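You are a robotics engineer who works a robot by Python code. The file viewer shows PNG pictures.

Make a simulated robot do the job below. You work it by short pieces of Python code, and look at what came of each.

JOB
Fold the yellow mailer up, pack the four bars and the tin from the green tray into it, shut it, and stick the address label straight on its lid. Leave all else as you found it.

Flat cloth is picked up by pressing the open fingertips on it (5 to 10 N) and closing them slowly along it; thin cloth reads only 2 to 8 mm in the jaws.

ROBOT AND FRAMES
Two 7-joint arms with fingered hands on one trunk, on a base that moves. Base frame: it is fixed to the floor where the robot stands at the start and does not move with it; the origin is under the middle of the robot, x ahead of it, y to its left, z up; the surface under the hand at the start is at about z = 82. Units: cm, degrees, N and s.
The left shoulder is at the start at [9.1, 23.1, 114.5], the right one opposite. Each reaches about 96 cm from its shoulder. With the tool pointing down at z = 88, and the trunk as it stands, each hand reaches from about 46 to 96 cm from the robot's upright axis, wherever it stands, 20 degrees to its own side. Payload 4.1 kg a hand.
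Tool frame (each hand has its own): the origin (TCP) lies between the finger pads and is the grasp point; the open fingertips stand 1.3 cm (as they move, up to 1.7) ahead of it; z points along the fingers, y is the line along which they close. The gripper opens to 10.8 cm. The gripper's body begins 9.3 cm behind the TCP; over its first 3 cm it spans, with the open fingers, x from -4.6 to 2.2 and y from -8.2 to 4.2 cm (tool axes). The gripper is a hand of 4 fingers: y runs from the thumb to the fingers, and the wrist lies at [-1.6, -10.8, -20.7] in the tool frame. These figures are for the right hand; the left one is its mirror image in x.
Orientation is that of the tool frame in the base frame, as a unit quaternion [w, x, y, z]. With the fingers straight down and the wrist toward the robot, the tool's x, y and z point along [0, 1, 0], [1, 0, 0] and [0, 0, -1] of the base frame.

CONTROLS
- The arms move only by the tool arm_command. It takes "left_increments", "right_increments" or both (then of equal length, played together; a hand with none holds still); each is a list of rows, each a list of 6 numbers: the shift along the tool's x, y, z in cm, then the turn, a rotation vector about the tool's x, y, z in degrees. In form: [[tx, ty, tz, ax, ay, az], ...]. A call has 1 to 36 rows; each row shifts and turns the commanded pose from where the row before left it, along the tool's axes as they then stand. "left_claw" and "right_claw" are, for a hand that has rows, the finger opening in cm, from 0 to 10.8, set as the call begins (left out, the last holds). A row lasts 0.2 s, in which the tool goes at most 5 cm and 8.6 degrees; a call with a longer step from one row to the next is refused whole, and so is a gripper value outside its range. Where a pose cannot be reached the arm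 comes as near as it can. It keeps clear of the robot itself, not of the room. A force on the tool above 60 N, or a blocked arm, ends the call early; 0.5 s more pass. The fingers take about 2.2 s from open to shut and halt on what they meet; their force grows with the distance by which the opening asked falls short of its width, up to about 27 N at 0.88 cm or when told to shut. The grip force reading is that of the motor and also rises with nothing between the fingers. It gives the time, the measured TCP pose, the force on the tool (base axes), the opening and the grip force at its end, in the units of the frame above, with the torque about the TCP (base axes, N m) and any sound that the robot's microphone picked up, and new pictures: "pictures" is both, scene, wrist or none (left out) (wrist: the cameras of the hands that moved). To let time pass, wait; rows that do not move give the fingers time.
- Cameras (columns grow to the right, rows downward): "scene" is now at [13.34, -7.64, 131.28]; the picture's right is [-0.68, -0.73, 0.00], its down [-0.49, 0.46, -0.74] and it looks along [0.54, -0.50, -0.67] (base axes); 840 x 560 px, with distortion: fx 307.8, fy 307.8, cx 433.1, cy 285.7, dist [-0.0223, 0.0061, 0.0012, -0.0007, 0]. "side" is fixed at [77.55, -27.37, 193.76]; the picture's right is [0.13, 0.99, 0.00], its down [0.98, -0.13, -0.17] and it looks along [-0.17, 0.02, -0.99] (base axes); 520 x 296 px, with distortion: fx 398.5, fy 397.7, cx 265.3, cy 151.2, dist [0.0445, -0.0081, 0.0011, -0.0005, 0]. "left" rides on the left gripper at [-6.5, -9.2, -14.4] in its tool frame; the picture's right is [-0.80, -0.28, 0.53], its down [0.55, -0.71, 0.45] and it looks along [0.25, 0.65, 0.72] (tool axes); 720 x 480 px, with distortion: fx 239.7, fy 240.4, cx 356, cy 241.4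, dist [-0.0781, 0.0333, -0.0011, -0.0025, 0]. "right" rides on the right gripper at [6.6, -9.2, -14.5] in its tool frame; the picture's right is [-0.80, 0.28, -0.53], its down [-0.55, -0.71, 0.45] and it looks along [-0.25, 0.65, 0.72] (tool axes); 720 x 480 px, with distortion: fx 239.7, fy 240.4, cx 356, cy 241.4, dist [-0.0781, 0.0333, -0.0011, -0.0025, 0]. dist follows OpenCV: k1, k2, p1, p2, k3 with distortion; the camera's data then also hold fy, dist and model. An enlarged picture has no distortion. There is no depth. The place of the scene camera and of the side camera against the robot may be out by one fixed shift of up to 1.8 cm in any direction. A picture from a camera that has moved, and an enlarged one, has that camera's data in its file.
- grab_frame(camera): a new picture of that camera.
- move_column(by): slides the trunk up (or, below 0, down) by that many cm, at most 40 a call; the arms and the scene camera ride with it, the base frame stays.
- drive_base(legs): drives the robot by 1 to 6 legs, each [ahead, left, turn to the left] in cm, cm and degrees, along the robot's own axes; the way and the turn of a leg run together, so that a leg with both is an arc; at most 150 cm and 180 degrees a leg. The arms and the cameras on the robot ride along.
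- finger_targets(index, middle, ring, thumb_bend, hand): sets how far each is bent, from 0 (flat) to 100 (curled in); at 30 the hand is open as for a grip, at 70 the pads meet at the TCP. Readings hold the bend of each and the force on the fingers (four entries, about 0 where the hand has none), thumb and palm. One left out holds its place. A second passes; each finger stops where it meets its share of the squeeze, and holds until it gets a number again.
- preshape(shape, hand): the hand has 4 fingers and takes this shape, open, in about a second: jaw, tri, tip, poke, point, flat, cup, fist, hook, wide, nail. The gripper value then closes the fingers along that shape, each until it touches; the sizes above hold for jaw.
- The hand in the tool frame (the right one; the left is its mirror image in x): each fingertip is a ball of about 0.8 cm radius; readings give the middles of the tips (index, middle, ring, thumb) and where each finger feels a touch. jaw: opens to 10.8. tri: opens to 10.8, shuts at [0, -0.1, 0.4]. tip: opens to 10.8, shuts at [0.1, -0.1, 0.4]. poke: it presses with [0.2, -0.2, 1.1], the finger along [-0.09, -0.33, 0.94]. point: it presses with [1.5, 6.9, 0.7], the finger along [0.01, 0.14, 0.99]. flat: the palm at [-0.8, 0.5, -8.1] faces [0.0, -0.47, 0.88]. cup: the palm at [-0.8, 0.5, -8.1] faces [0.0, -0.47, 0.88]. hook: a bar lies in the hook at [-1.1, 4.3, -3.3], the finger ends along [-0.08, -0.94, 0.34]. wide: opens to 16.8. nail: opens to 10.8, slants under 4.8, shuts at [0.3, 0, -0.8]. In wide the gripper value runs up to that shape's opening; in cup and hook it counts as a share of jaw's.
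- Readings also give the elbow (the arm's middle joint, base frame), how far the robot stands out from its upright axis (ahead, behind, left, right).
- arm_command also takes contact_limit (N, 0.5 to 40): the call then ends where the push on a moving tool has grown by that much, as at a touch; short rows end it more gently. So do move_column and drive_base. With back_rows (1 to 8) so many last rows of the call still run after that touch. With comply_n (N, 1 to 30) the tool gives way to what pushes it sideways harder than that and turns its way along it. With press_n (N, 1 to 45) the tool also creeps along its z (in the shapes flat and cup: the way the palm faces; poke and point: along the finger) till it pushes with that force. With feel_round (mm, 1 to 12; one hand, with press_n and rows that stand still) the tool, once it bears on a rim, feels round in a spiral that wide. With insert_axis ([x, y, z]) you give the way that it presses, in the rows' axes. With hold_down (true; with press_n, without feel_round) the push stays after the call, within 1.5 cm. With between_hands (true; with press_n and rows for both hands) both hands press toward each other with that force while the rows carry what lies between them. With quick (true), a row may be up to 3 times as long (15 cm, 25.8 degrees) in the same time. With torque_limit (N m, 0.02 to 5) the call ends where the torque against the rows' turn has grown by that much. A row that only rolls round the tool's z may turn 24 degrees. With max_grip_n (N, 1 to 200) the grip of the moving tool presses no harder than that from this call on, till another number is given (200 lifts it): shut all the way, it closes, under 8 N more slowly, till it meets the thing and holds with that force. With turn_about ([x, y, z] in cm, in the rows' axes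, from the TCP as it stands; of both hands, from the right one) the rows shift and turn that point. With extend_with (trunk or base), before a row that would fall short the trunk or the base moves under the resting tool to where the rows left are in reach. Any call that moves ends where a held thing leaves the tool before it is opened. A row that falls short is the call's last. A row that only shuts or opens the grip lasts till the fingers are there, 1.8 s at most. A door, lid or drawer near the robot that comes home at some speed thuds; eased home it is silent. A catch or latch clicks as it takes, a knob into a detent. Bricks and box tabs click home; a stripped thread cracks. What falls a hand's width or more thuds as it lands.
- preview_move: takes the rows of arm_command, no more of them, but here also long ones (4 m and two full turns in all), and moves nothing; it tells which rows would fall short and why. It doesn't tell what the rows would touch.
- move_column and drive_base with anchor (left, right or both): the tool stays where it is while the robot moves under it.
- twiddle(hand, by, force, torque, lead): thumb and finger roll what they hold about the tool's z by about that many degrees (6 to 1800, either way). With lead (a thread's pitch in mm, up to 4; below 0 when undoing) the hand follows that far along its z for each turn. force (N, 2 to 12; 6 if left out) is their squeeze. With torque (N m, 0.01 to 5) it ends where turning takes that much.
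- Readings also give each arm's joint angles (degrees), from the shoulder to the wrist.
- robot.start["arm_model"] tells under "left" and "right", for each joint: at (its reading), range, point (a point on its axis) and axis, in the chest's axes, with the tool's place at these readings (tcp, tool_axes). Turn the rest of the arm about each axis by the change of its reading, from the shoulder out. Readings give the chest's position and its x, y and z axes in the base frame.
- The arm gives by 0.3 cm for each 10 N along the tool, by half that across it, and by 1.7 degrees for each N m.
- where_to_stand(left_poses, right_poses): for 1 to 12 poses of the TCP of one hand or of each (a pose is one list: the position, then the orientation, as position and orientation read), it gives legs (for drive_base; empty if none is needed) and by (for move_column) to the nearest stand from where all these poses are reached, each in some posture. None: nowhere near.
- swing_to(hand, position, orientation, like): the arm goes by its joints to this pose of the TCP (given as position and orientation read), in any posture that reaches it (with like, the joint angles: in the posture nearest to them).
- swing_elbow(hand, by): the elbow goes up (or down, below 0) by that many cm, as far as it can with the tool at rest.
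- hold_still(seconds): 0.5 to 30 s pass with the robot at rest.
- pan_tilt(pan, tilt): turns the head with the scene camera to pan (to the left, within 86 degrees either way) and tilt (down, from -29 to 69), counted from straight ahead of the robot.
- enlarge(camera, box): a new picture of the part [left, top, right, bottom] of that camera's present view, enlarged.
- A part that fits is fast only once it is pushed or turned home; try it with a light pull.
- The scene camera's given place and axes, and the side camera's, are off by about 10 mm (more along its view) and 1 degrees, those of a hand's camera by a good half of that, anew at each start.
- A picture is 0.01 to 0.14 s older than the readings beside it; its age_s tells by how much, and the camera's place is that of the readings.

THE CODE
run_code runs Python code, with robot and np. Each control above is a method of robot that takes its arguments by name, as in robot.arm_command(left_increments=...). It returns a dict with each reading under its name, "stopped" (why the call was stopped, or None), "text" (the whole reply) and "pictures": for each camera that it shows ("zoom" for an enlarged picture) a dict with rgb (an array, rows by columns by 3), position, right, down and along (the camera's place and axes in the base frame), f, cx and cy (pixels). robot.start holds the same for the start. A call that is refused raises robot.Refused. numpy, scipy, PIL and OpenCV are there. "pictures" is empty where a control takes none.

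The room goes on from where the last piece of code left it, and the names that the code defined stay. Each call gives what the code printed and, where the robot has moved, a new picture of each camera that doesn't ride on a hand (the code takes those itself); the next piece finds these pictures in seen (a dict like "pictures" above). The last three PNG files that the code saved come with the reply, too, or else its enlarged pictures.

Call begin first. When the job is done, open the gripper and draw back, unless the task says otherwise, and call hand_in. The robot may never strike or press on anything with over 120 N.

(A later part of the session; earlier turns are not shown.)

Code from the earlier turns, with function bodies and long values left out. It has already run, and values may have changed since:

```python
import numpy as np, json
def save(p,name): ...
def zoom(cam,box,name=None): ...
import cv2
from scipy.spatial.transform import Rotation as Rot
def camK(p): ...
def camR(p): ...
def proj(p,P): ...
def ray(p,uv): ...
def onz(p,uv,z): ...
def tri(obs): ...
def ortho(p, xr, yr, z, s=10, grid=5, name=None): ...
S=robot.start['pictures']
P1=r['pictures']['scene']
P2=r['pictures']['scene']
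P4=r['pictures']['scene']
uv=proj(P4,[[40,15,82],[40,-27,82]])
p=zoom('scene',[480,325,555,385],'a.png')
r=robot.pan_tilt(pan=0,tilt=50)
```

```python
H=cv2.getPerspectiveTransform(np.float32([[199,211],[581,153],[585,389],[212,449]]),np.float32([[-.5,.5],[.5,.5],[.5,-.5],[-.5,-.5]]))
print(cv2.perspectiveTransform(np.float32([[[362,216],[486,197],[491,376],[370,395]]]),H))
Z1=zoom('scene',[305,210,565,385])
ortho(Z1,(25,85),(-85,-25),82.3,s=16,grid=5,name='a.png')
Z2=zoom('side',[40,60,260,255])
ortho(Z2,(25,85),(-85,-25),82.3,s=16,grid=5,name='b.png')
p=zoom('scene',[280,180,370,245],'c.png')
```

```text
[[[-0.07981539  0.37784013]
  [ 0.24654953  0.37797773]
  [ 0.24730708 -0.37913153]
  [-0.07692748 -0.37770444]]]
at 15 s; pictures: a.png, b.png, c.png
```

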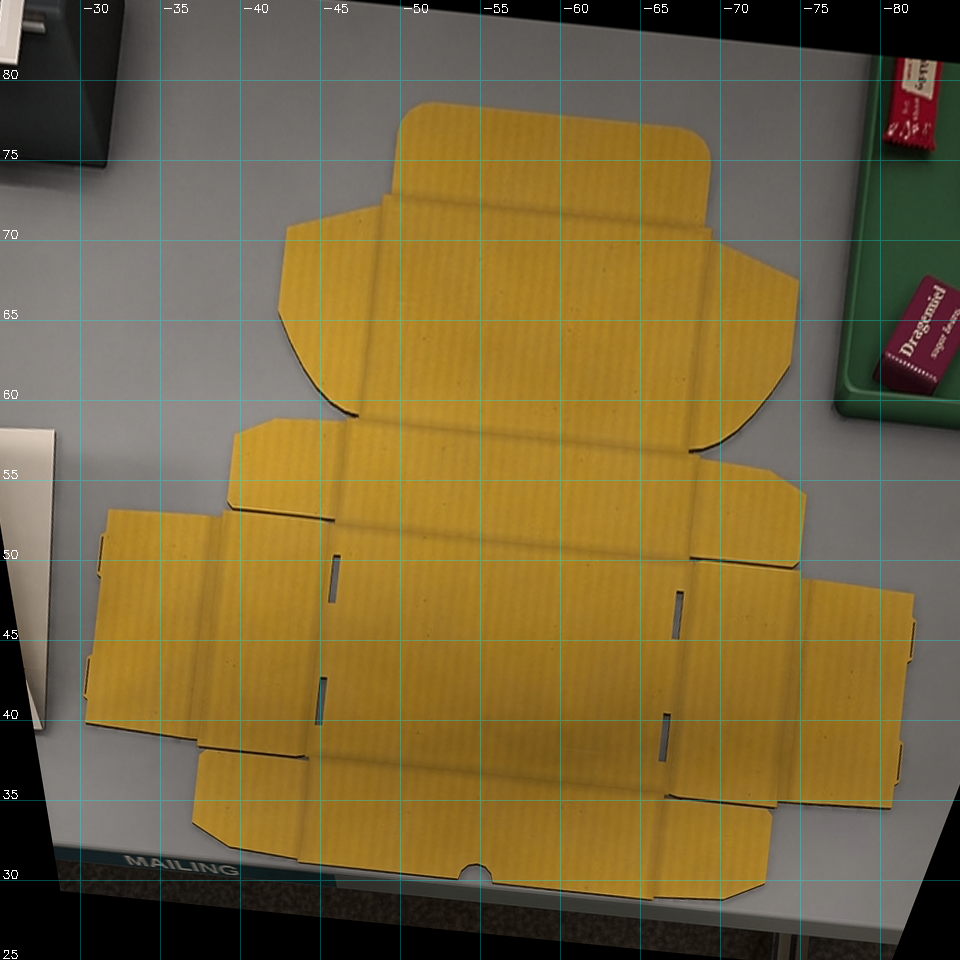

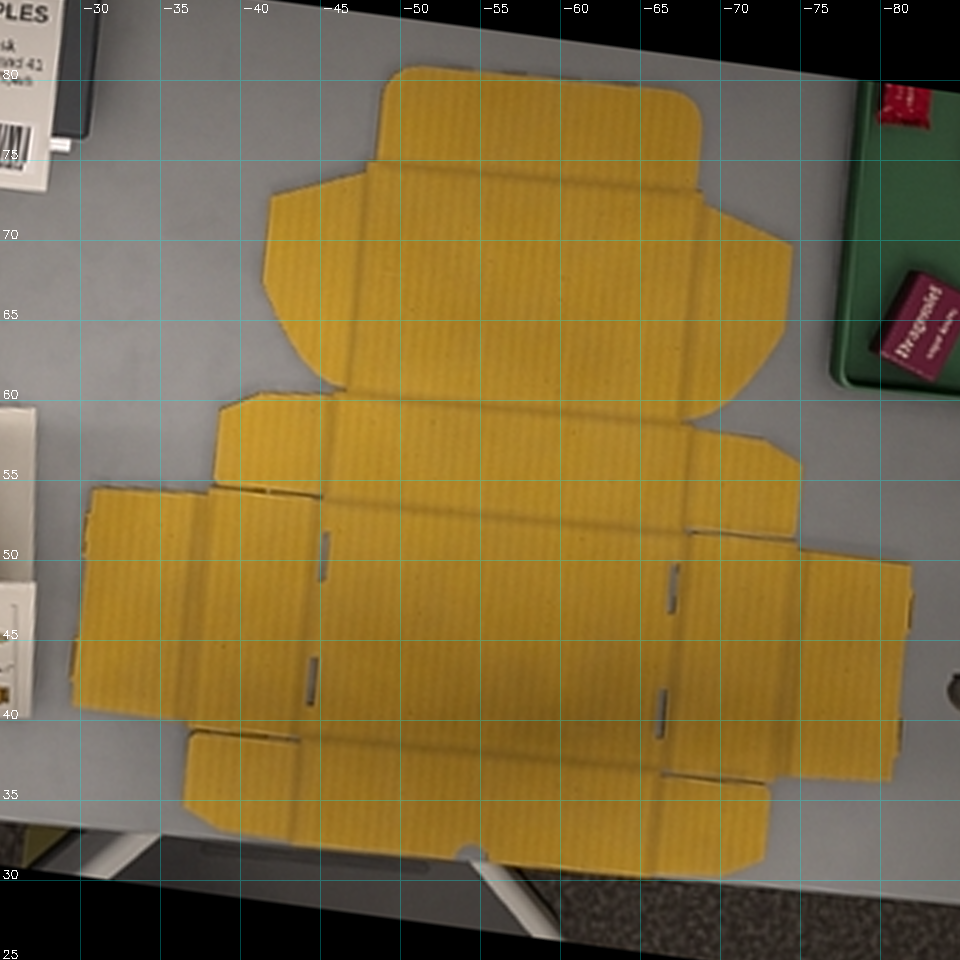

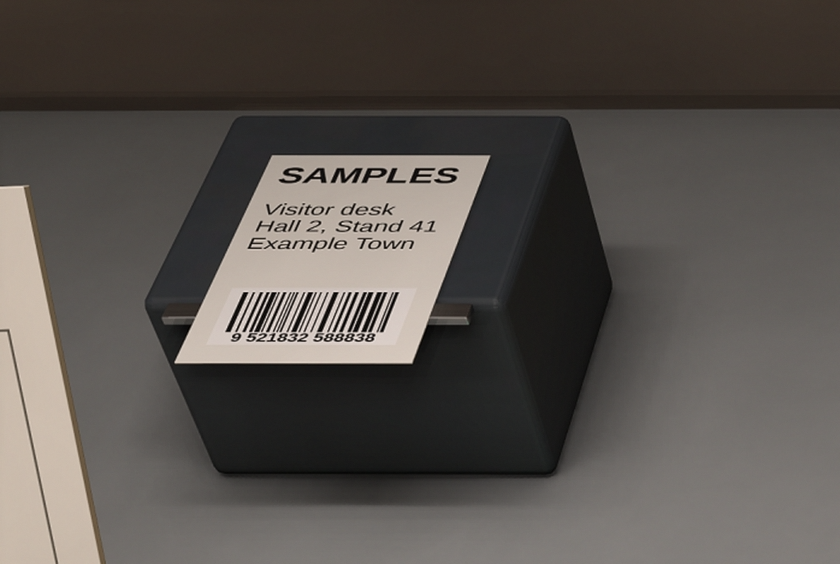

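```python
YAW=-5.7
TR=Rot.from_euler('z',YAW,degrees=True).as_matrix(); T0=np.array([30.,-54.7,82.])
def t2b(p): return np.array(p,float)@TR.T+T0
def b2t(p): return (np.array(p,float)-T0)@TR
def Rx(a): return Rot.from_euler('x',a,degrees=True).as_matrix()
def Ry(a): return Rot.from_euler('y',a,degrees=True).as_matrix()
def Rz(a): return Rot.from_euler('z',a,degrees=True).as_matrix()
R0=np.array([[0,1,0],[1,0,0],[0,0,-1.]]).T
def q2R(q): return Rot.from_quat([q[1],q[2],q[3],q[0]]).as_matrix()
def R2q(R):
    q=Rot.from_matrix(R).as_quat(); return [float(q[3]),float(q[0]),float(q[1]),float(q[2])]
ST={}
def upd(r):
    for k,v in r.items():
        if k not in('pictures',): ST[k]=v
    return r
def pose(h): return b2t(ST[h+'_position']), TR.T@q2R(ST[h+'_orientation'])
def tips(h):
    p,R=pose(h); return p+np.array(ST[h+'_fingertips'])@R.T
def force(h): return np.array(ST[h+'_wrist_force'])@TR
np.set_printoptions(precision=2,suppress=True,linewidth=160)
def show(hs=('left','right')):
    if isinstance(hs,str): hs=(hs,)
    for h in hs:
        p,R=pose(h)
        print(h[0].upper(),'p',p,'z',R[:,2],'y',R[:,1],'F',force(h),'open',ST[h+'_opening'],'ff',ST[h+'_finger forces'])
    if ST.get('stopped'): print('STOPPED',ST['stopped'])
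    for line in ST['text'].split('\n'):
        key=line.split(':')[0]
        if not any(key==k for k in BASEKEYS): print('  >>',line)
r=upd(robot.hold_still(seconds=0.5))
BASEKEYS=[l.split(':')[0] for l in robot.start['text'].split('\n')]
def rows_between(p0,Ra,p1,Rb,n):
    rv=Rot.from_matrix(Ra.T@Rb).as_rotvec(); out=[]; Rc=Ra; pc=p0
    for i in range(1,n+1):
        pn=p0+(p1-p0)*i/n; Rn=Ra@Rot.from_rotvec(rv*i/n).as_matrix()
        out.append([float(x) for x in list(Rc.T@(pn-pc))+list(np.degrees(Rot.from_matrix(Rc.T@Rn).as_rotvec()))]); Rc=Rn; pc=pn
    return out
def nsteps(p0,Ra,p1,Rb,step,ast):
    return max(1,int(np.ceil(max(np.linalg.norm(p1-p0)/step,np.degrees(Rot.from_matrix(Ra.T@Rb).magnitude())/ast)-1e-6)))
def mkrows(L,R,step,ast):
    W={}
    for h,w in(('left',L),('right',R)):
        if w is None: continue
        if isinstance(w,tuple): w=[w]
        cur=pose(h); lst=[cur]
        for p,Rm in w:
            lst.append((lst[-1][0] if p is None else np.array(p,float), lst[-1][1] if Rm is None else Rm))
        W[h]=lst
    m=max(len(w) for w in W.values())
    for h in W:
        while len(W[h])<m: W[h].append(W[h][-1])
    rows={h:[] for h in W}
    for i in range(m-1):
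        n=max(nsteps(*W[h][i],*W[h][i+1],step,ast) for h in W)
        for h in W: rows[h]+=rows_between(*W[h][i],*W[h][i+1],n)
    return rows
def go(L=None,R=None,step=3,ast=6,lc=None,rc=None,pad=0,**kw):
    rows=mkrows(L,R,step,ast)
    for h in rows: rows[h]+=[[0.]*6]*pad
    N=len(next(iter(rows.values())))
    for s in range(0,N,36):
        a={h+'_increments':rows[h][s:s+36] for h in rows}
        if lc is not None: a['left_claw']=lc
        if rc is not None: a['right_claw']=rc
        r=upd(robot.arm_command(**a,**kw))
        if r['stopped']: break
    return r
def prev(L=None,R=None):
    rows=mkrows(L,R,10,20)
    r=robot.preview_move(**{h+'_increments':rows[h] for h in rows})
    return r['text']
show()
print(prev(L=([15,12,28],R0),R=([15,-12,28],R0)))
```

```text
L p [18.73 -8.24 41.37] z [-0.  0. -1.] y [ 1.  0. -0.] F [-0.68 -0.27 -0.2 ] open 10.75 ff [0.0, 0.1, 0.0, 0.0, 0.1, 0.0]
R p [ -3.04 -54.62  41.36] z [-0.  0. -1.] y [ 1.  0. -0.] F [-0.28 -0.23 -0.5 ] open 10.76 ff [0.1, 0.0, 0.1, 0.0, 0.0, 0.1]
  >> left_mean force: [0.04, 0.18, 0.26]
  >> right_mean force: [-0.27, -0.08, 0.25]
right hand would fall short: row 5 (row 5: joint 1, 2 at its end (1 is at the shoulder); short by 4.5 cm and 0.0 degrees; another posture of the arm reaches the last pose; with extend_with the robot looks for a place from which the rows are in reach)
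left fingertips at the last pose, as now bent (base frame): [[52.0, -45.6, 109.7], [52.3, -43.8, 109.7], [52.5, -42.0, 110.1], [40.0, -42.9, 109.9]]
right fingertips at the last pose, as now bent (base frame): [[49.6, -67.7, 109.7], [49.6, -69.6, 109.7], [49.4, -71.3, 110.1], [37.4, -68.0, 109.9]]
at 16 s; pictures: scene, side
```

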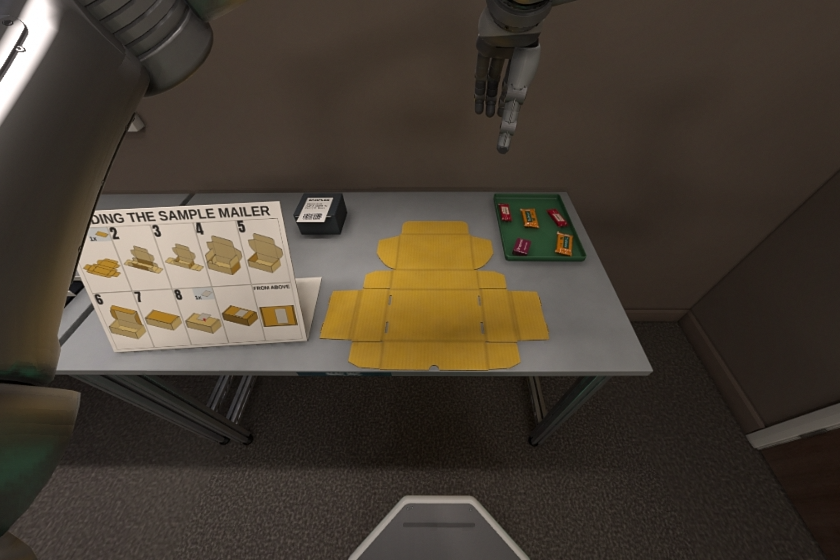

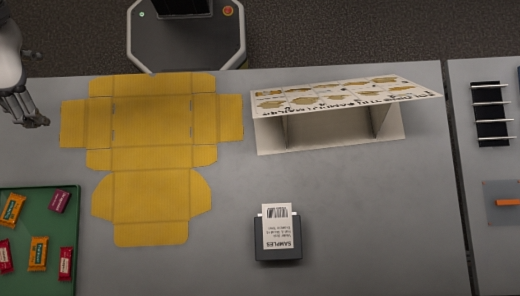

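```python
from scipy.optimize import least_squares
AM=robot.start['arm_model']
def chest():
    A=np.array(ST['chest axes'],float).T
    return b2t(ST['chest position']), TR.T@A
def fk(h,q,ch=None):
    m=AM[h]; Rr=np.eye(3); t=np.zeros(3); pts=[]
    for i in range(7):
        pt=np.array(m['point'][i]); ax=np.array(m['axis'][i]); ax=ax/np.linalg.norm(ax)
        pts.append(Rr@pt+t)
        Ri=Rot.from_rotvec(ax*np.radians(q[i]-m['at'][i])).as_matrix()
        t=Rr@(pt-Ri@pt)+t; Rr=Rr@Ri
    p=Rr@np.array(m['tcp'])+t; Rt=Rr@np.array(m['tool_axes']).T
    cp,cR=ch if ch is not None else chest()
    return cp+cR@p, cR@Rt, np.array(pts)@cR.T+cp
for h in('left','right'):
    p,Rm,pts=fk(h,ST[h+'_joint angles']); print(p,pose(h)[0]); print(Rm-pose(h)[1]); print(pts)
print(chest())
def ik(h,p,Rm,q0,ch=None,wm=0.02):
    rg=np.array(AM[h]['range']); mid=rg.mean(1); hw=(rg[:,1]-rg[:,0])/2
    def f(q):
        a,b,_=fk(h,q,ch)
        return np.r_[a-p,np.degrees(Rot.from_matrix(b.T@Rm).as_rotvec())*0.3,wm*10*((q-mid)/hw)**3]
    s=least_squares(f,np.clip(q0,rg[:,0]+.1,rg[:,1]-.1),bounds=(rg[:,0],rg[:,1]),max_nfev=60)
    return s.x,np.linalg.norm(s.fun[:6])
def iks(h,p,Rm,n=12,ch=None):
    rg=np.array(AM[h]['range']); rs=np.random.RandomState(0); out=[]
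    for i in range(n):
        q0=np.array(ST[h+'_joint angles']) if i==0 else rg[:,0]+(rg[:,1]-rg[:,0])*(0.15+0.7*rs.rand(7))
        q,e=ik(h,np.array(p,float),Rm,q0,ch)
        if e<0.3 and not any(np.abs(q-o).max()<15 for o in out): out.append(q)
    return out
import time
t=time.time()
for h,s in(('left',1),('right',-1)):
    for q in iks(h,[15,12*s,10],R0): print(h,q.round(0),'elbow',fk(h,q)[2][3])
print(time.time()-t)
```

```text
[18.5  -7.99 41.62] [18.73 -8.24 41.37]
[[-0. -0.  0.]
 [-0.  0. -0.]
 [-0.  0. -0.]]
[[-35.28  16.87  41.77]
 [-33.2   23.41  44.41]
 [-22.47  25.14  48.13]
 [  2.86  26.1   57.4 ]
 [  7.94  16.93  60.8 ]
 [  7.67  -6.39  62.31]
 [ 10.98  -6.39  57.93]]
[ -3.43 -54.34  41.69] [ -3.04 -54.62  41.36]
[[-0. -0.  0.]
 [-0.  0. -0.]
 [-0.  0. -0.]]
[[-35.26 -16.26  41.77]
 [-36.12 -23.57  41.95]
 [-38.02 -34.85  40.88]
 [-40.12 -61.75  40.47]
 [-31.92 -59.95  47.62]
 [-14.25 -55.94  62.39]
 [-10.95 -55.94  58.  ]]
(array([-41.93,   0.04,  41.74]), array([[ 1., -0.,  0.],
       [ 0.,  1., -0.],
       [-0.,  0.,  1.]]))
left [  86.   52.  -94.  113. -133.   66.  -86.] elbow [ 0.14 42.64 46.61]
left [  80.   53. -104.  128.   30.  -71.  111.] elbow [-1.12 44.92 43.13]
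left [ 20. -20.  13. 124. 163. 100. 163.] elbow [-21.26  11.07   8.32]
left [ 61.  51. -81. 128.  29. -83.  95.] elbow [-3.94 46.62 33.21]
left [  26.   16.  -34.  122.    4. -105.   44.] elbow [-15.14  31.64   9.55]
left [  33.   30.  -45.  124.   15. -101.   61.] elbow [-11.64  39.08  14.77]
right [  80.   54. -104.  128.   30.  -71.  111.] elbow [ -1.41 -44.79  43.36]
right [ 20. -20.  14. 124. 164. 100. 162.] elbow [-21.18 -10.58   8.29]
right [ 58.  52. -78. 128.  28. -84.  93.] elbow [ -4.67 -46.51  32.15]
right [  85.   53.  -93.  114. -133.   66.  -87.] elbow [ -0.2  -42.7   46.42]
right [  25.   14.  -31.  121.    2. -105.   40.] elbow [-16.01 -29.58   8.74]
right [ 44.  43. -60. 127.  24. -93.  78.] elbow [ -8.03 -44.48  23.06]
5.372416019439697
at 16 s; pictures: none, as the robot has not moved
```

```python
def swing(h,p,Rm,like=None):
    kw={} if like is None else {'like':[float(x) for x in like]}
    return upd(robot.swing_to(hand=h,position=[float(x) for x in t2b(p)],orientation=R2q(TR@Rm),**kw))
go(L=([16,13,33],R0)); show()
swing('right',[16,-15,30],R0,like=[85,53,-93,114,-133,66,-87]); show()
print(ST['left_joint angles'],ST['right_joint angles'],b2t(ST['left_elbow']),b2t(ST['right_elbow']))
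```

```text
L p [15.88 13.06 33.18] z [-0.  0. -1.] y [ 1.  0. -0.] F [-0.19 -0.12 -0.2 ] open 10.75 ff [0.0, 0.0, 0.0, 0.1, 0.0, 0.0]
R p [ -3.04 -54.61  41.37] z [-0.  0. -1.] y [ 1.  0. -0.] F [0.53 0.76 0.8 ] open 10.76 ff [0.0, 0.0, 0.0, 0.0, 0.0, 0.0]
  >> left joints allow a turn about the tool's z of: [40.0, -320.0]
L p [15.9  13.16 33.05] z [-0.  0. -1.] y [ 1.  0. -0.] F [-0.01 -0.91  0.4 ] open 10.75 ff [0.0, 0.0, 0.0, 0.1, 0.0, 0.0]
R p [ 16.16 -14.91  30.02] z [-0. -0. -1.] y [ 1.  0. -0.] F [-0.72  0.13  0.5 ] open 10.77 ff [0.0, 0.0, 0.1, 0.0, 0.0, 0.0]
[89.7, 61.4, -63.6, 112.0, -109.0, 85.5, -109.6] [101.2, 66.9, -85.5, 114.0, -106.8, 70.2, -105.8] [-3.82 47.   52.41] [ -6.46 -46.82  57.66]
at 26 s; pictures: scene, side
```

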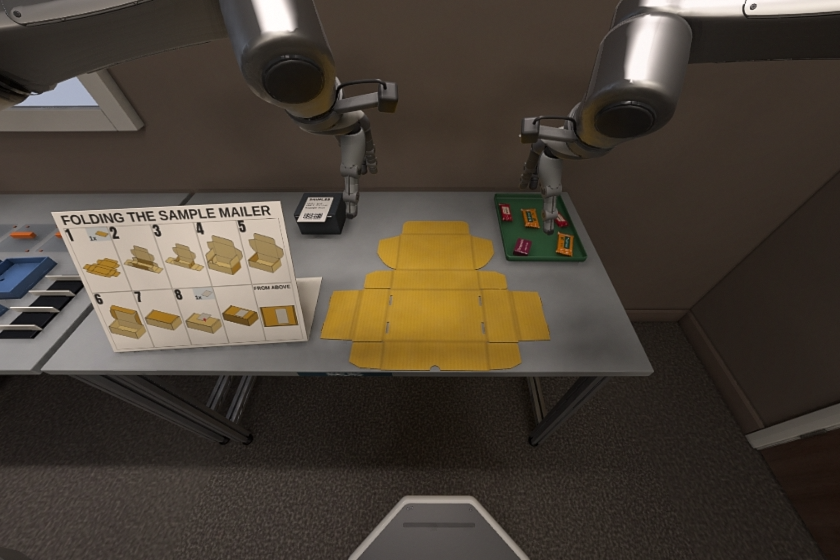

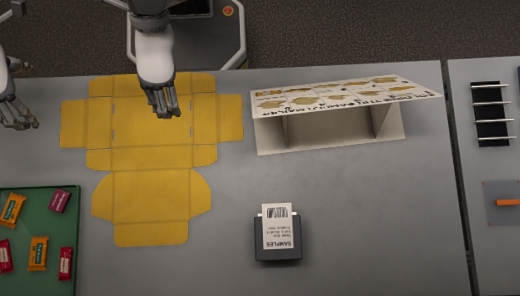

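```python
go(R=([8,-6,28],Rz(80)@R0),L=([16,18,36],R0)); show()
print(ST['right_joint angles'])
def sc(): 
    return robot.grab_frame(camera='scene')['pictures']['scene']
def zoomat(cam,P,half,name=None,base=None):
    p=base or robot.grab_frame(camera=cam)['pictures'][cam]
    c=t2b(P); uv=proj(p,c)[0]; d=(c-p['position'])@p['along']; hp=half/d*p['f']
    Hh,Ww=p['rgb'].shape[:2]; hv=hp*Hh/Ww
    x0=int(np.clip(uv[0]-hp,0,max(0,Ww-2*hp))); y0=int(np.clip(uv[1]-hv,0,max(0,Hh-2*hv)))
    return zoom(cam,[x0,y0,min(Ww,int(x0+2*hp)),min(Hh,int(y0+2*hv))],name)
ims=[]
for sh in ['jaw','nail','poke','point','flat','hook','tip','wide']:
    upd(robot.preshape(shape=sh,hand='right')); print(sh,ST['right_fingertips'],ST['right_bend'],ST['right_opening'])
    z=zoomat('scene',[8,-8,33],20)['rgb']; z=cv2.resize(z,(630,420)); cv2.putText(z,sh,(10,30),0,1,(255,255,255),2); ims.append(z)
save(np.vstack([np.hstack(ims[0:2]),np.hstack(ims[2:4])]),'a.png')
save(np.vstack([np.hstack(ims[4:6]),np.hstack(ims[6:8])]),'b.png')
```

```text
L p [15.9  17.02 35.34] z [-0.  0. -1.] y [ 1.  0. -0.] F [-0.32  0.17  0.  ] open 10.75 ff [0.1, 0.1, 0.0, 0.0, 0.0, 0.1]
R p [10.07 -8.61 28.64] z [ 0. -0. -1.] y [0.53 0.85 0.  ] F [0.13 0.72 0.1 ] open 10.77 ff [0.1, 0.0, 0.0, 0.0, 0.0, 0.1]
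  >> right hand out of reach, approached as far as the arm can: row 11 (row 11: joint 7 at its end (1 is at the shoulder); short by 0.8 cm and 5.0 degrees)
  >> left joints allow a turn about the tool's z of: [40.0, -320.0]
  >> right joints allow a turn about the tool's z of: [360.0, 0.0]
[80.7, 66.5, -66.9, 113.6, -86.9, 54.8, -171.5]
jaw [[0.9, 6.11, 0.37], [-1.08, 6.15, 0.37], [-2.75, 6.19, 0.02], [-0.74, -6.15, 0.19]] [30.0, 30.0, 30.0, 30.0] 10.77
nail [[0.15, 6.21, 0.34], [-1.04, -0.44, -4.84], [-2.67, -0.73, -5.54], [-0.74, -6.15, 0.19]] [30.0, 92.0, 93.0, 31.0] 10.15
poke [[0.18, 0.38, 0.42], [-1.03, -0.41, -4.8], [-2.72, -0.93, -5.44], [0.63, -0.23, -4.31]] [70.0, 91.0, 92.0, 100.0] 0.0
point [[1.54, 6.76, 0.04], [-1.02, -0.8, -5.55], [-2.71, -1.15, -6.2], [1.15, 3.61, -2.86]] [27.0, 96.0, 97.0, 95.0] 0.0
flat [[1.28, 10.39, -2.5], [-1.22, 11.2, -1.7], [-3.42, 10.01, -2.11], [1.38, 5.3, -2.84]] [0.0, 1.0, 4.0, 32.0] 0.0
hook [[1.1, 5.34, -1.2], [-1.11, 4.35, -0.82], [-3.01, 3.51, -1.58], [1.33, 4.71, -2.4]] [41.0, 48.0, 56.0, 78.0] 4.0
tip [[0.07, 5.93, 0.31], [-1.06, -0.26, -4.69], [-2.85, -0.68, -5.82], [-0.7, -5.51, 0.25]] [32.0, 90.0, 94.0, 32.0] 9.87
wide [[0.82, 8.93, -1.85], [-1.01, 8.91, -1.64], [-2.9, 8.52, -1.73], [-0.98, -8.97, -1.63]] [13.0, 16.0, 15.0, 0.0] 16.53
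at 39 s; pictures: scene, side, a.png, b.png
```

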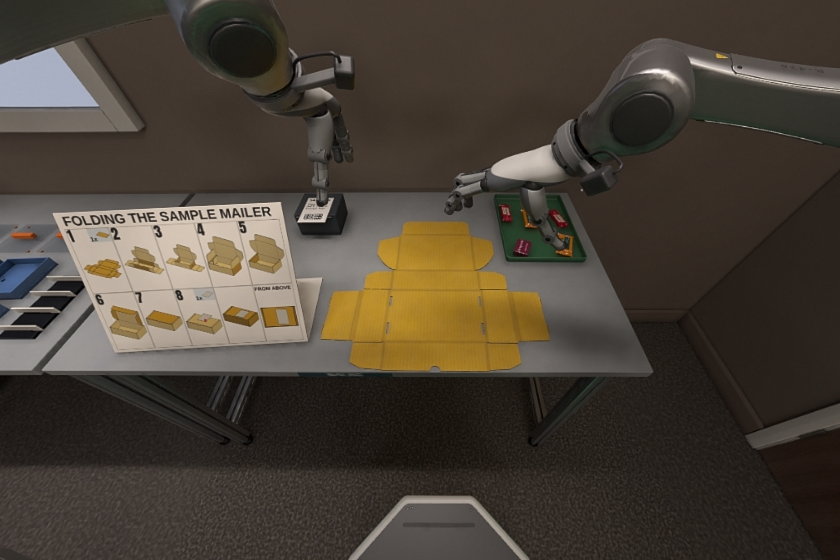

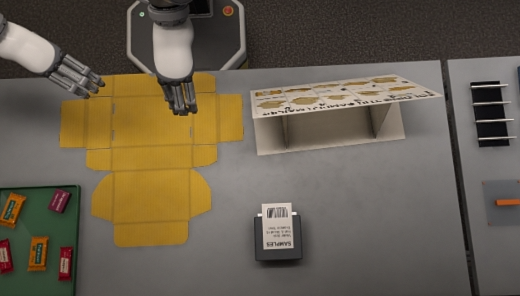

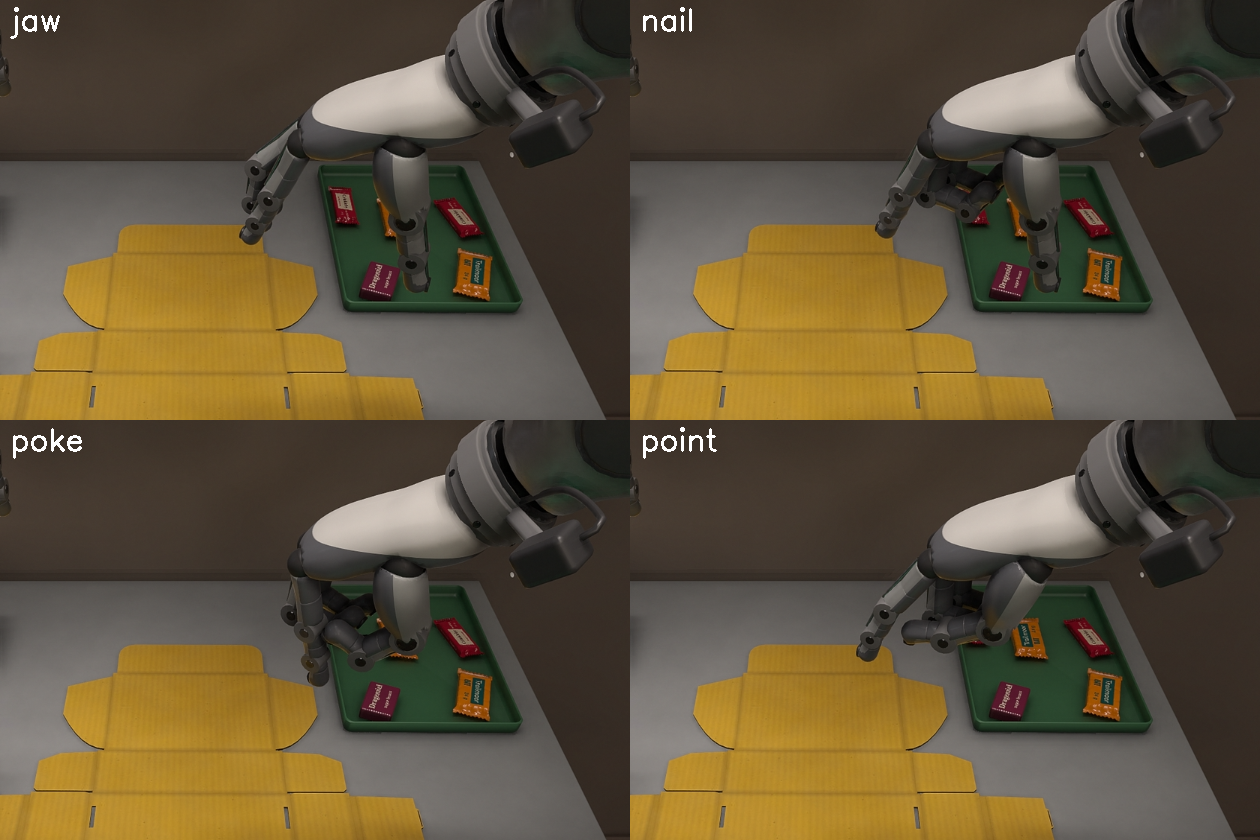

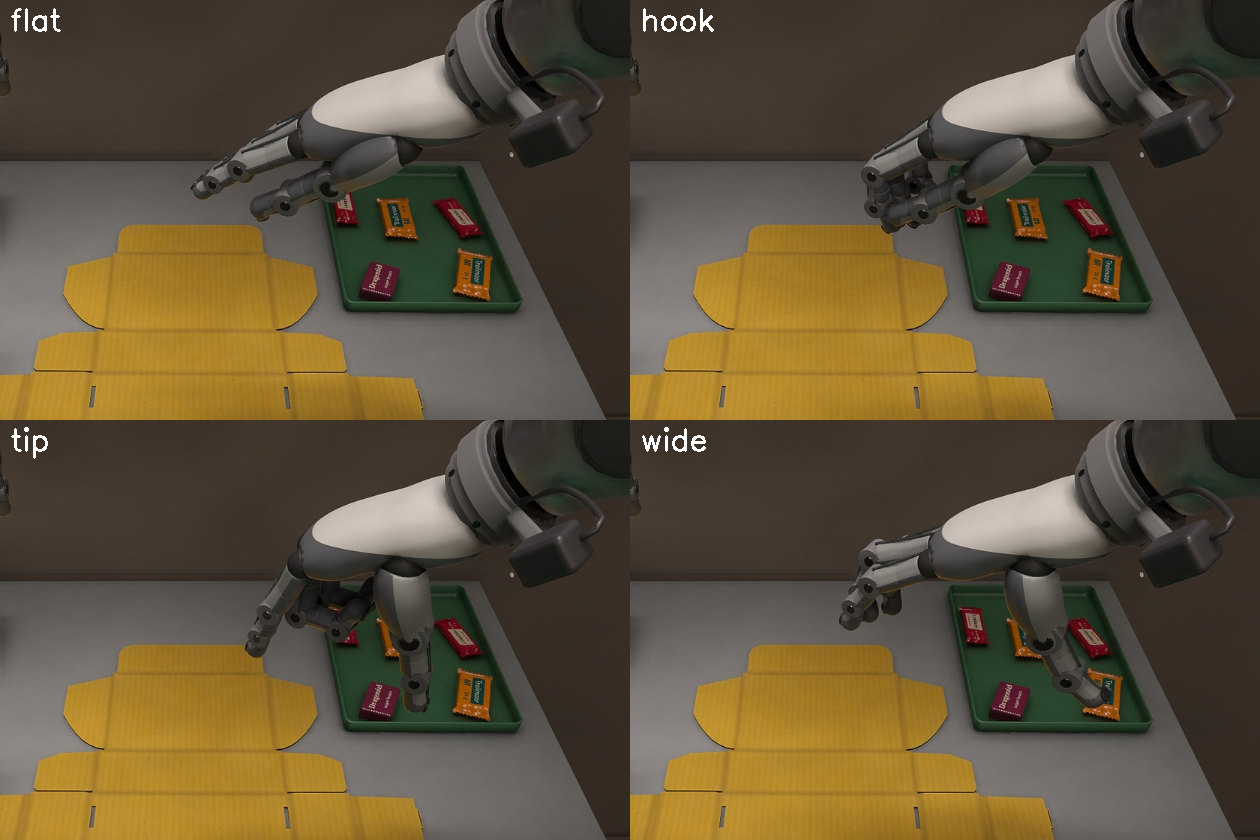

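```python
upd(robot.preshape(shape='nail',hand='right'))
go(R=(None,None),rc=4.0,pad=5); show('right'); print(ST['right_fingertips'],ST['right_bend'])
p,Rm=pose('right')
z=zoomat('scene',p+[0,0,2],8,'a.png')
z=zoomat('right',p+[0,0,1],7,'b.png')
z=zoomat('left',p+[0,0,2],9,'c.png')
```

```text
R p [10.07 -8.62 28.63] z [ 0. -0. -1.] y [0.53 0.85 0.  ] F [0.59 1.16 0.4 ] open 4.05 ff [0.1, 0.1, 0.1, 0.1, 0.1, 0.0]
  >> left_mean force: [0.22, -0.05, 0.04]
  >> right_mean force: [0.0, -0.02, -0.03]
  >> right joints allow a turn about the tool's z of: [360.0, 0.0]
[[0.1, 2.73, -0.73], [-0.92, -0.4, -5.18], [-2.7, -0.74, -5.95], [-0.15, -2.98, -0.88]] [62.0, 93.0, 95.0, 30.0]
at 42 s; pictures: scene, side, a.png, b.png, c.png
```

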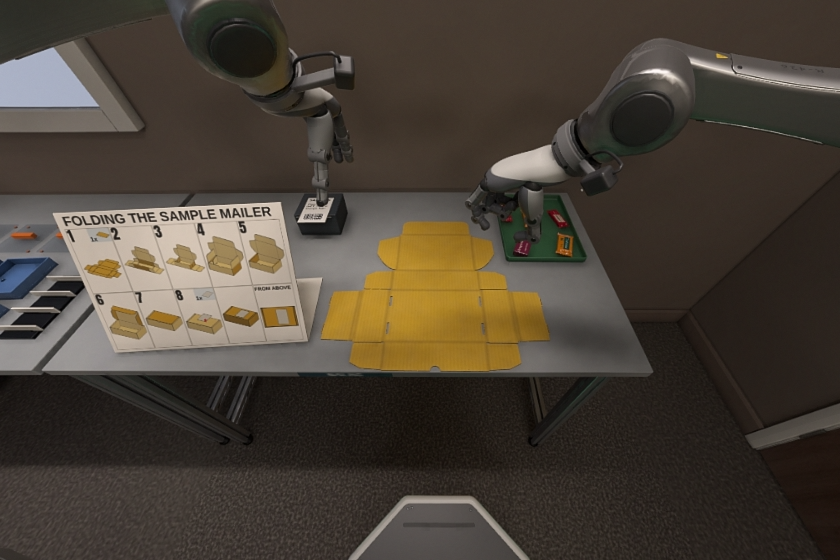

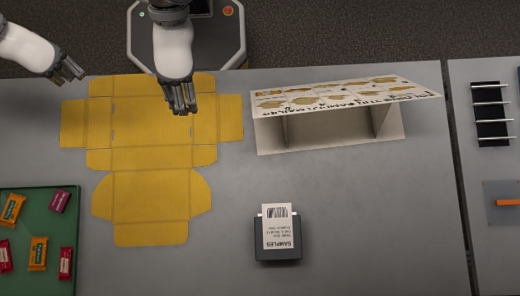

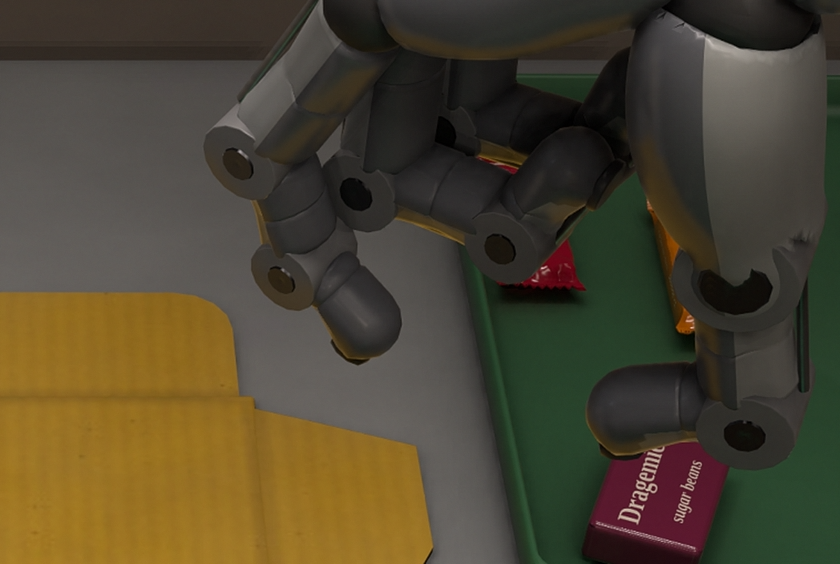

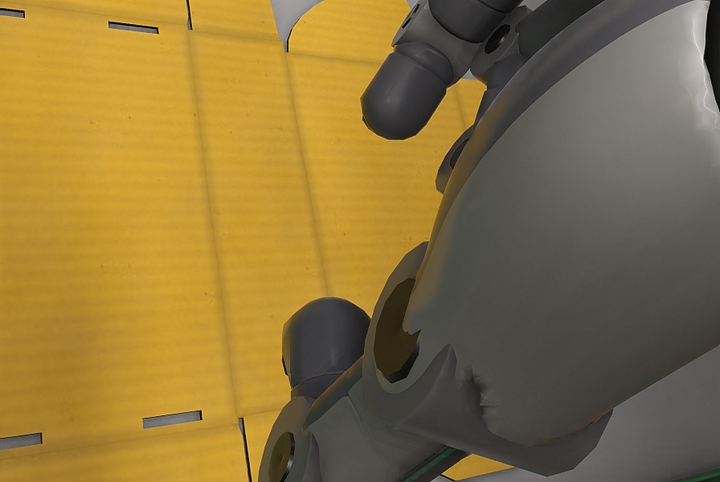

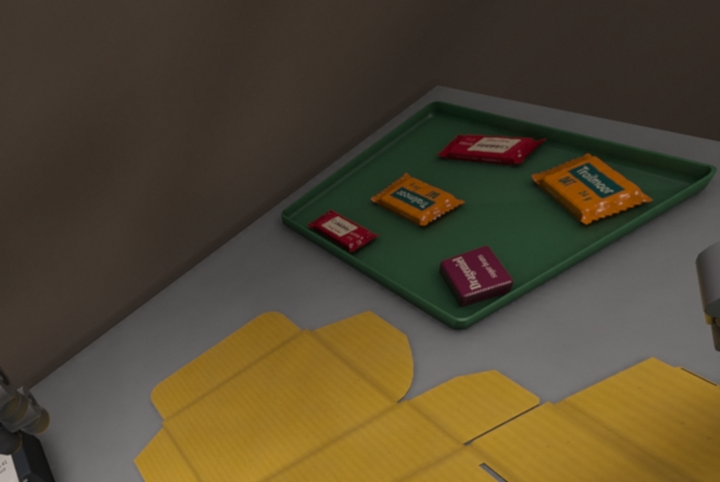

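```python
upd(robot.preshape(shape='poke',hand='right'))
go(R=([12,-32,8],Rz(20)@R0)); 
def touch(h,d,lim=3,step=0.4):
    p,Rm=pose(h); a={'L' if h=='left' else 'R':(p+np.array(d,float),None)}
    return go(**a,step=step,contact_limit=lim)
CAL=[]
def mark(p,Ps,col=(0,255,0),rad=None):
    im=np.ascontiguousarray(p['rgb'].copy())
    for P in np.atleast_2d(Ps):
        c=t2b(P); uv=proj(p,c)[0]; d=(c-p['position'])@p['along']
        if abs(uv[0])>5000 or abs(uv[1])>5000: continue
        cv2.circle(im,(int(round(uv[0])),int(round(uv[1]))),2,col,-1)
        if rad: cv2.circle(im,(int(round(uv[0])),int(round(uv[1]))),int(rad/d*p['f']),col,1)
    return im
for i,pt in enumerate([[12,-32],[2.5,-24]]):
    go(R=(pt+[3],None))
    touch('right',[0,0,-4],2.5); show('right'); print(tips('right'))
    z=zoomat('scene',tips('right')[0],10); save(mark(z,tips('right')[0],rad=0.8),'ab'[i]+'.png'); CAL.append((z,tips('right')[0]))
    go(R=(pose('right')[0]+[0,0,4],None))
```

```text
R p [ 12.15 -31.99   1.26] z [-0.01  0.   -1.  ] y [ 0.94  0.35 -0.  ] F [ 0.52 -0.15  1.4 ] open 0.02 ff [0.8, 0.0, 0.0, 0.0, 0.1, 0.1]
STOPPED stopped in row 6 (right hand): the force on the tool changed by as much as was asked; the commanded pose now lies on the row's line, as far along as the tool got
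  >> right_touch: [[0.46, 0.28, 1.2], -, -, -]
  >> right joints allow a turn about the tool's z of: [350.0, 0.0]
  >> stopped in row 6 (right hand): the force on the tool changed by as much as was asked; the commanded pose now lies on the row's line, as far along as the tool got
[[ 11.95 -31.77   0.91]
 [ 12.14 -33.12   6.28]
 [ 12.38 -34.82   7.27]
 [ 11.68 -31.48   5.65]]
R p [  2.56 -23.94   1.1 ] z [-0.01  0.   -1.  ] y [ 0.94  0.35 -0.  ] F [0.07 0.31 0.1 ] open 0.02 ff [0.5, 0.0, 0.0, 0.1, 0.0, 0.1]
STOPPED stopped in row 7 (right hand): the force on the tool changed by as much as was asked; the commanded pose now lies on the row's line, as far along as the tool got
  >> right_touch: [[0.48, 0.33, 1.22], -, -, -]
  >> right joints allow a turn about the tool's z of: [360.0, -30.0]
  >> stopped in row 7 (right hand): the force on the tool changed by as much as was asked; the commanded pose now lies on the row's line, as far along as the tool got
[[  2.36 -23.72   0.75]
 [  2.55 -25.07   6.12]
 [  2.8  -26.78   7.11]
 [  2.09 -23.44   5.49]]
at 55 s; pictures: scene, side, a.png, b.png
```

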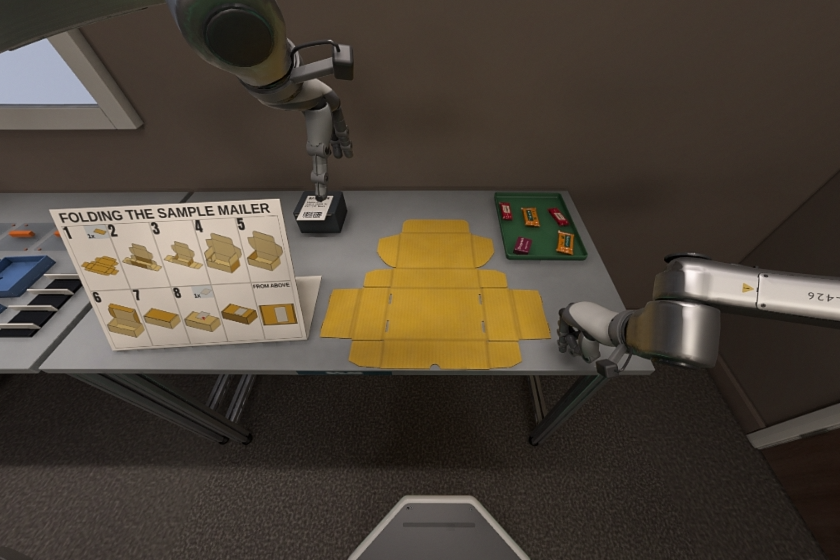

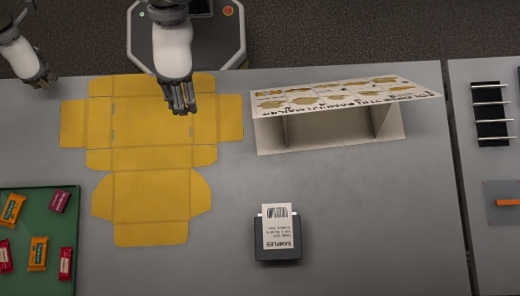

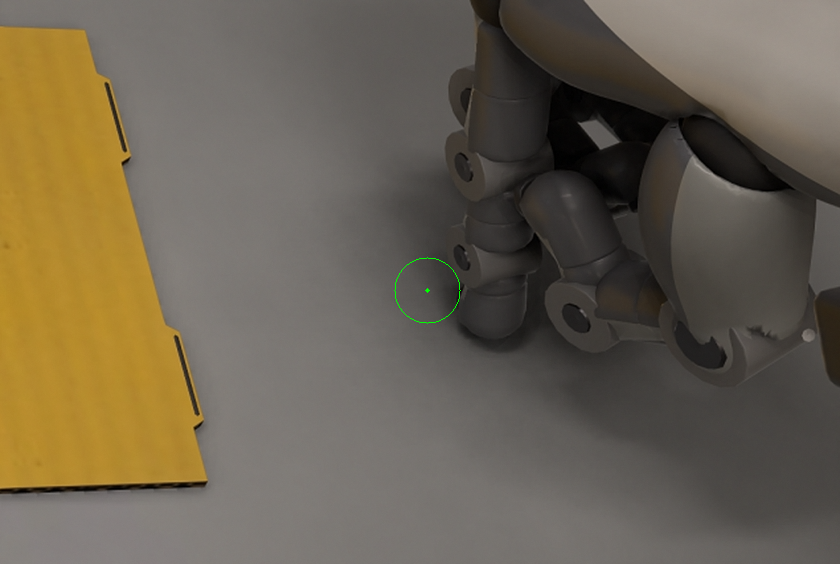

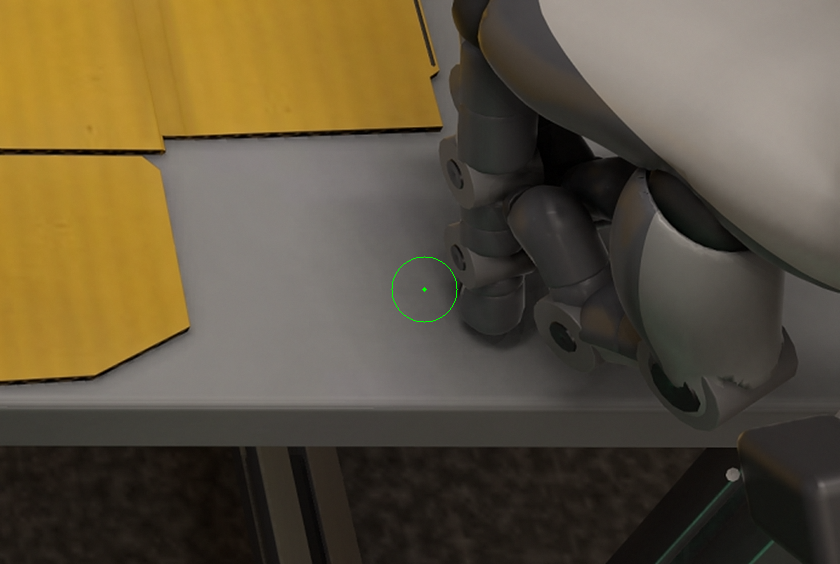

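```python
OBS=[(CAL[0][0],CAL[0][1],(494,306)),(CAL[1][0],CAL[1][1],(493,303))]
upd(robot.preshape(shape='point',hand='right')); upd(robot.preshape(shape='point',hand='left'))
shots=[]
def shot(h):
    P=tips(h)[0]; z=zoomat('scene',P,9); shots.append((z,P))
go(R=([2.5,-24,15],Rz(40)@R0))
for pt in [[0,-8,4],[28,-10,4],[20,-5,22],[0,-20,25]]:
    go(R=(pt,None)); upd(robot.hold_still(seconds=0.5)); shot('right')
go(R=([10,-28,20],Rz(20)@R0))
go(L=([10,10,30],Rz(-40)@R0))
for pt in [[2,12,20],[2,12,4],[30,8,5],[10,0,15]]:
    go(L=(pt,None)); upd(robot.hold_still(seconds=0.5)); shot('left')
show()
ims=[]
for z,P in shots:
    im=mark(z,P,rad=0.8); uv=proj(z,t2b(P))[0]; print(uv,z['rgb'].shape)
    ims.append(cv2.convertScaleAbs(im[130:430,300:620],alpha=1.6))
save(np.vstack([np.hstack(ims[:4]),np.hstack(ims[4:])]),'a.png')
```

```text
L p [10.06  0.02 15.03] z [-0.  0. -1.] y [ 0.77 -0.64 -0.  ] F [ 0.24 -0.38  0.5 ] open 0.02 ff [0.0, 0.0, 0.1, 0.1, 0.1, 0.1]
R p [ 10.01 -27.97  19.82] z [ 0.  0. -1.] y [0.94 0.34 0.  ] F [-0.52  0.15  0.5 ] open 0.02 ff [0.0, 0.0, 0.1, 0.1, 0.0, 0.0]
  >> left_mean force: [-0.09, 0.11, -0.07]
  >> right_mean force: [0.13, 0.1, -0.14]
[423.11 291.9 ] (564, 840, 3)
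[431.37 291.18] (564, 840, 3)
[424.45 290.8 ] (564, 840, 3)
[422.2  288.43] (564, 840, 3)
[422.87 291.27] (564, 840, 3)
[431.43 288.14] (564, 840, 3)
[430.33 295.5 ] (564, 840, 3)
[429.22 293.3 ] (564, 840, 3)
at 89 s; pictures: scene, side, a.png
```

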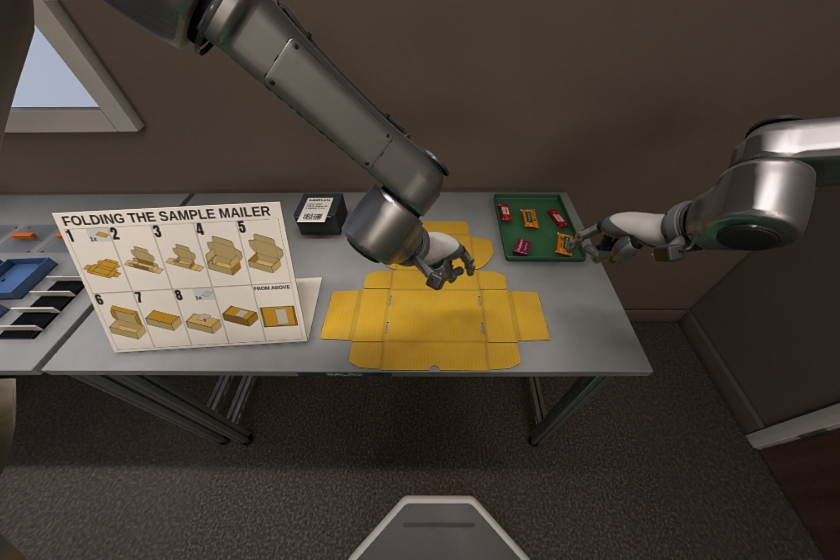

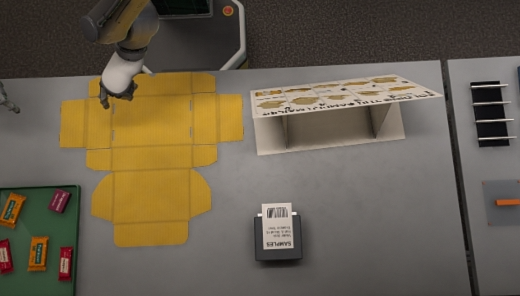

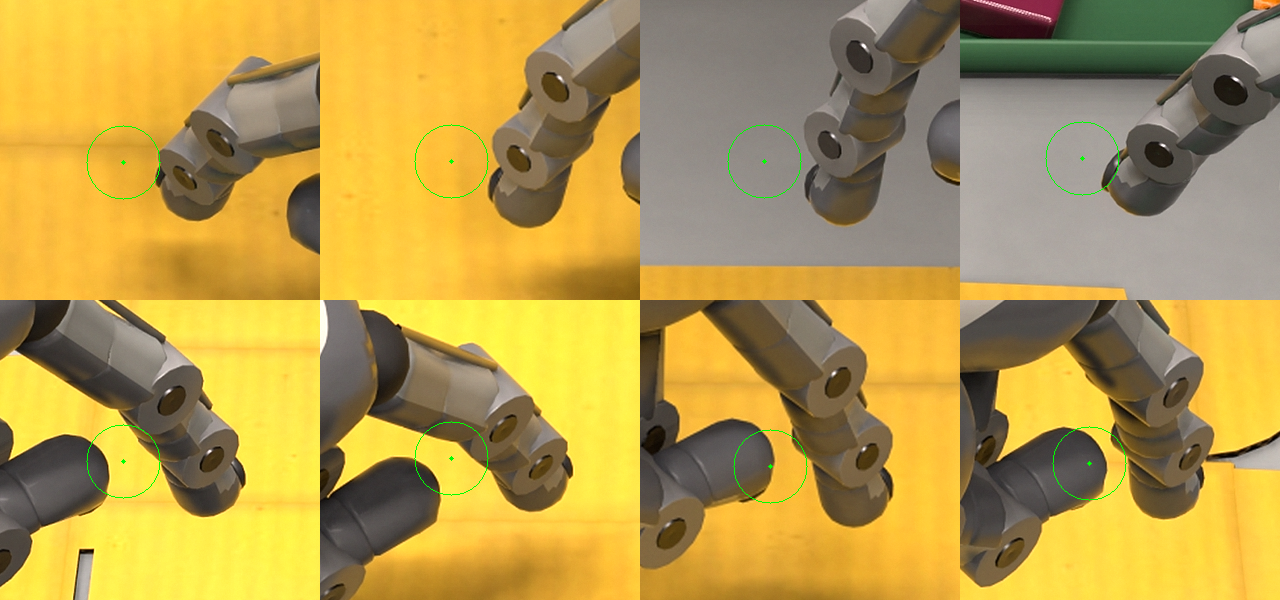

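```python
pts=[(194,188),(527,195),(843,193),(1142,183),(206,484),(533,478),(855,494),(1165,486)]
for i,(x,y) in enumerate(pts): OBS.append((shots[i][0],shots[i][1],(x-320*(i%4)+300,y-300*(i//4)+130)))
CORR={'scene':np.zeros(6),'side':np.zeros(6),'left':np.zeros(6),'right':np.zeros(6)}
def corr(p,c):
    q=dict(p); R=camR(p); q['position']=np.array(p['position'])+R.T@c[:3]
    R2=Rot.from_rotvec(np.radians(c[3:])).as_matrix()@R
    q['right'],q['down'],q['along']=R2; return q
def f(c):
    e=[]
    for z,P,uv in OBS:
        q=corr(z,c); d=(t2b(P)-q['position'])@q['along']; e+=list((proj(q,t2b(P))[0]-uv)*d/q['f'])
    return np.r_[e,c*0.02]
s=least_squares(f,np.zeros(6)); print(s.x,s.fun); CORR['scene']=s.x
def grab(cam): return corr(robot.grab_frame(camera=cam)['pictures'][cam],CORR[cam])
def zoomc(cam,box,name=None): return corr(zoom(cam,box,name),CORR[cam])
def zoomat(cam,P,half,name=None):
    p=grab(cam)
    c=t2b(P); uv=proj(p,c)[0]; d=(c-p['position'])@p['along']; hp=half/d*p['f']
    Hh,Ww=p['rgb'].shape[:2]; hp=min(hp,Ww/2); hv=hp*Hh/Ww
    x0=int(np.clip(uv[0]-hp,0,max(0,Ww-2*hp))); y0=int(np.clip(uv[1]-hv,0,max(0,Hh-2*hv)))
    return zoomc(cam,[x0,y0,min(Ww,int(x0+2*hp)),min(Hh,int(y0+2*hv))],name)
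def tortho(p,ur,vr,w,s=16,grid=5,name=None):
    q=dict(p); q['position']=b2t(p['position'])
    for k in('right','down','along'): q[k]=np.array(p[k])@TR
    return ortho(q,ur,vr,w,s,grid,name)
def tonz(p,uv,w): return b2t(onz(p,uv,w+T0[2]))
def ttri(obs):
    X,res=tri(obs); return b2t(X),np.array(res)
go(L=([10,14,30],Rz(-20)@R0))
Z1=zoomat('scene',[22,0,0],33)
O1=tortho(Z1,(-4,52),(-30,28),0.2,s=20,grid=0); tortho(Z1,(-4,52),(-30,28),0.2,s=20,grid=5,name='a.png')
for i,c in enumerate(['left','right']):
    g=grab(c); tortho(g,(-4,52),(-30,28),0.2,s=14,grid=5,name='bc'[i]+'.png')
```

```text
[-1.25 -0.36 -0.6  -0.16  0.38 -0.15] [-0.05  0.05 -0.09  0.04  0.15 -0.13  0.11 -0.08 -0.07 -0.01  0.11 -0.06 -0.12  0.03  0.01  0.03 -0.04  0.07 -0.02  0.06 -0.03 -0.01 -0.01 -0.    0.01 -0.  ]
at 91 s; pictures: scene, side, a.png, b.png, c.png
```

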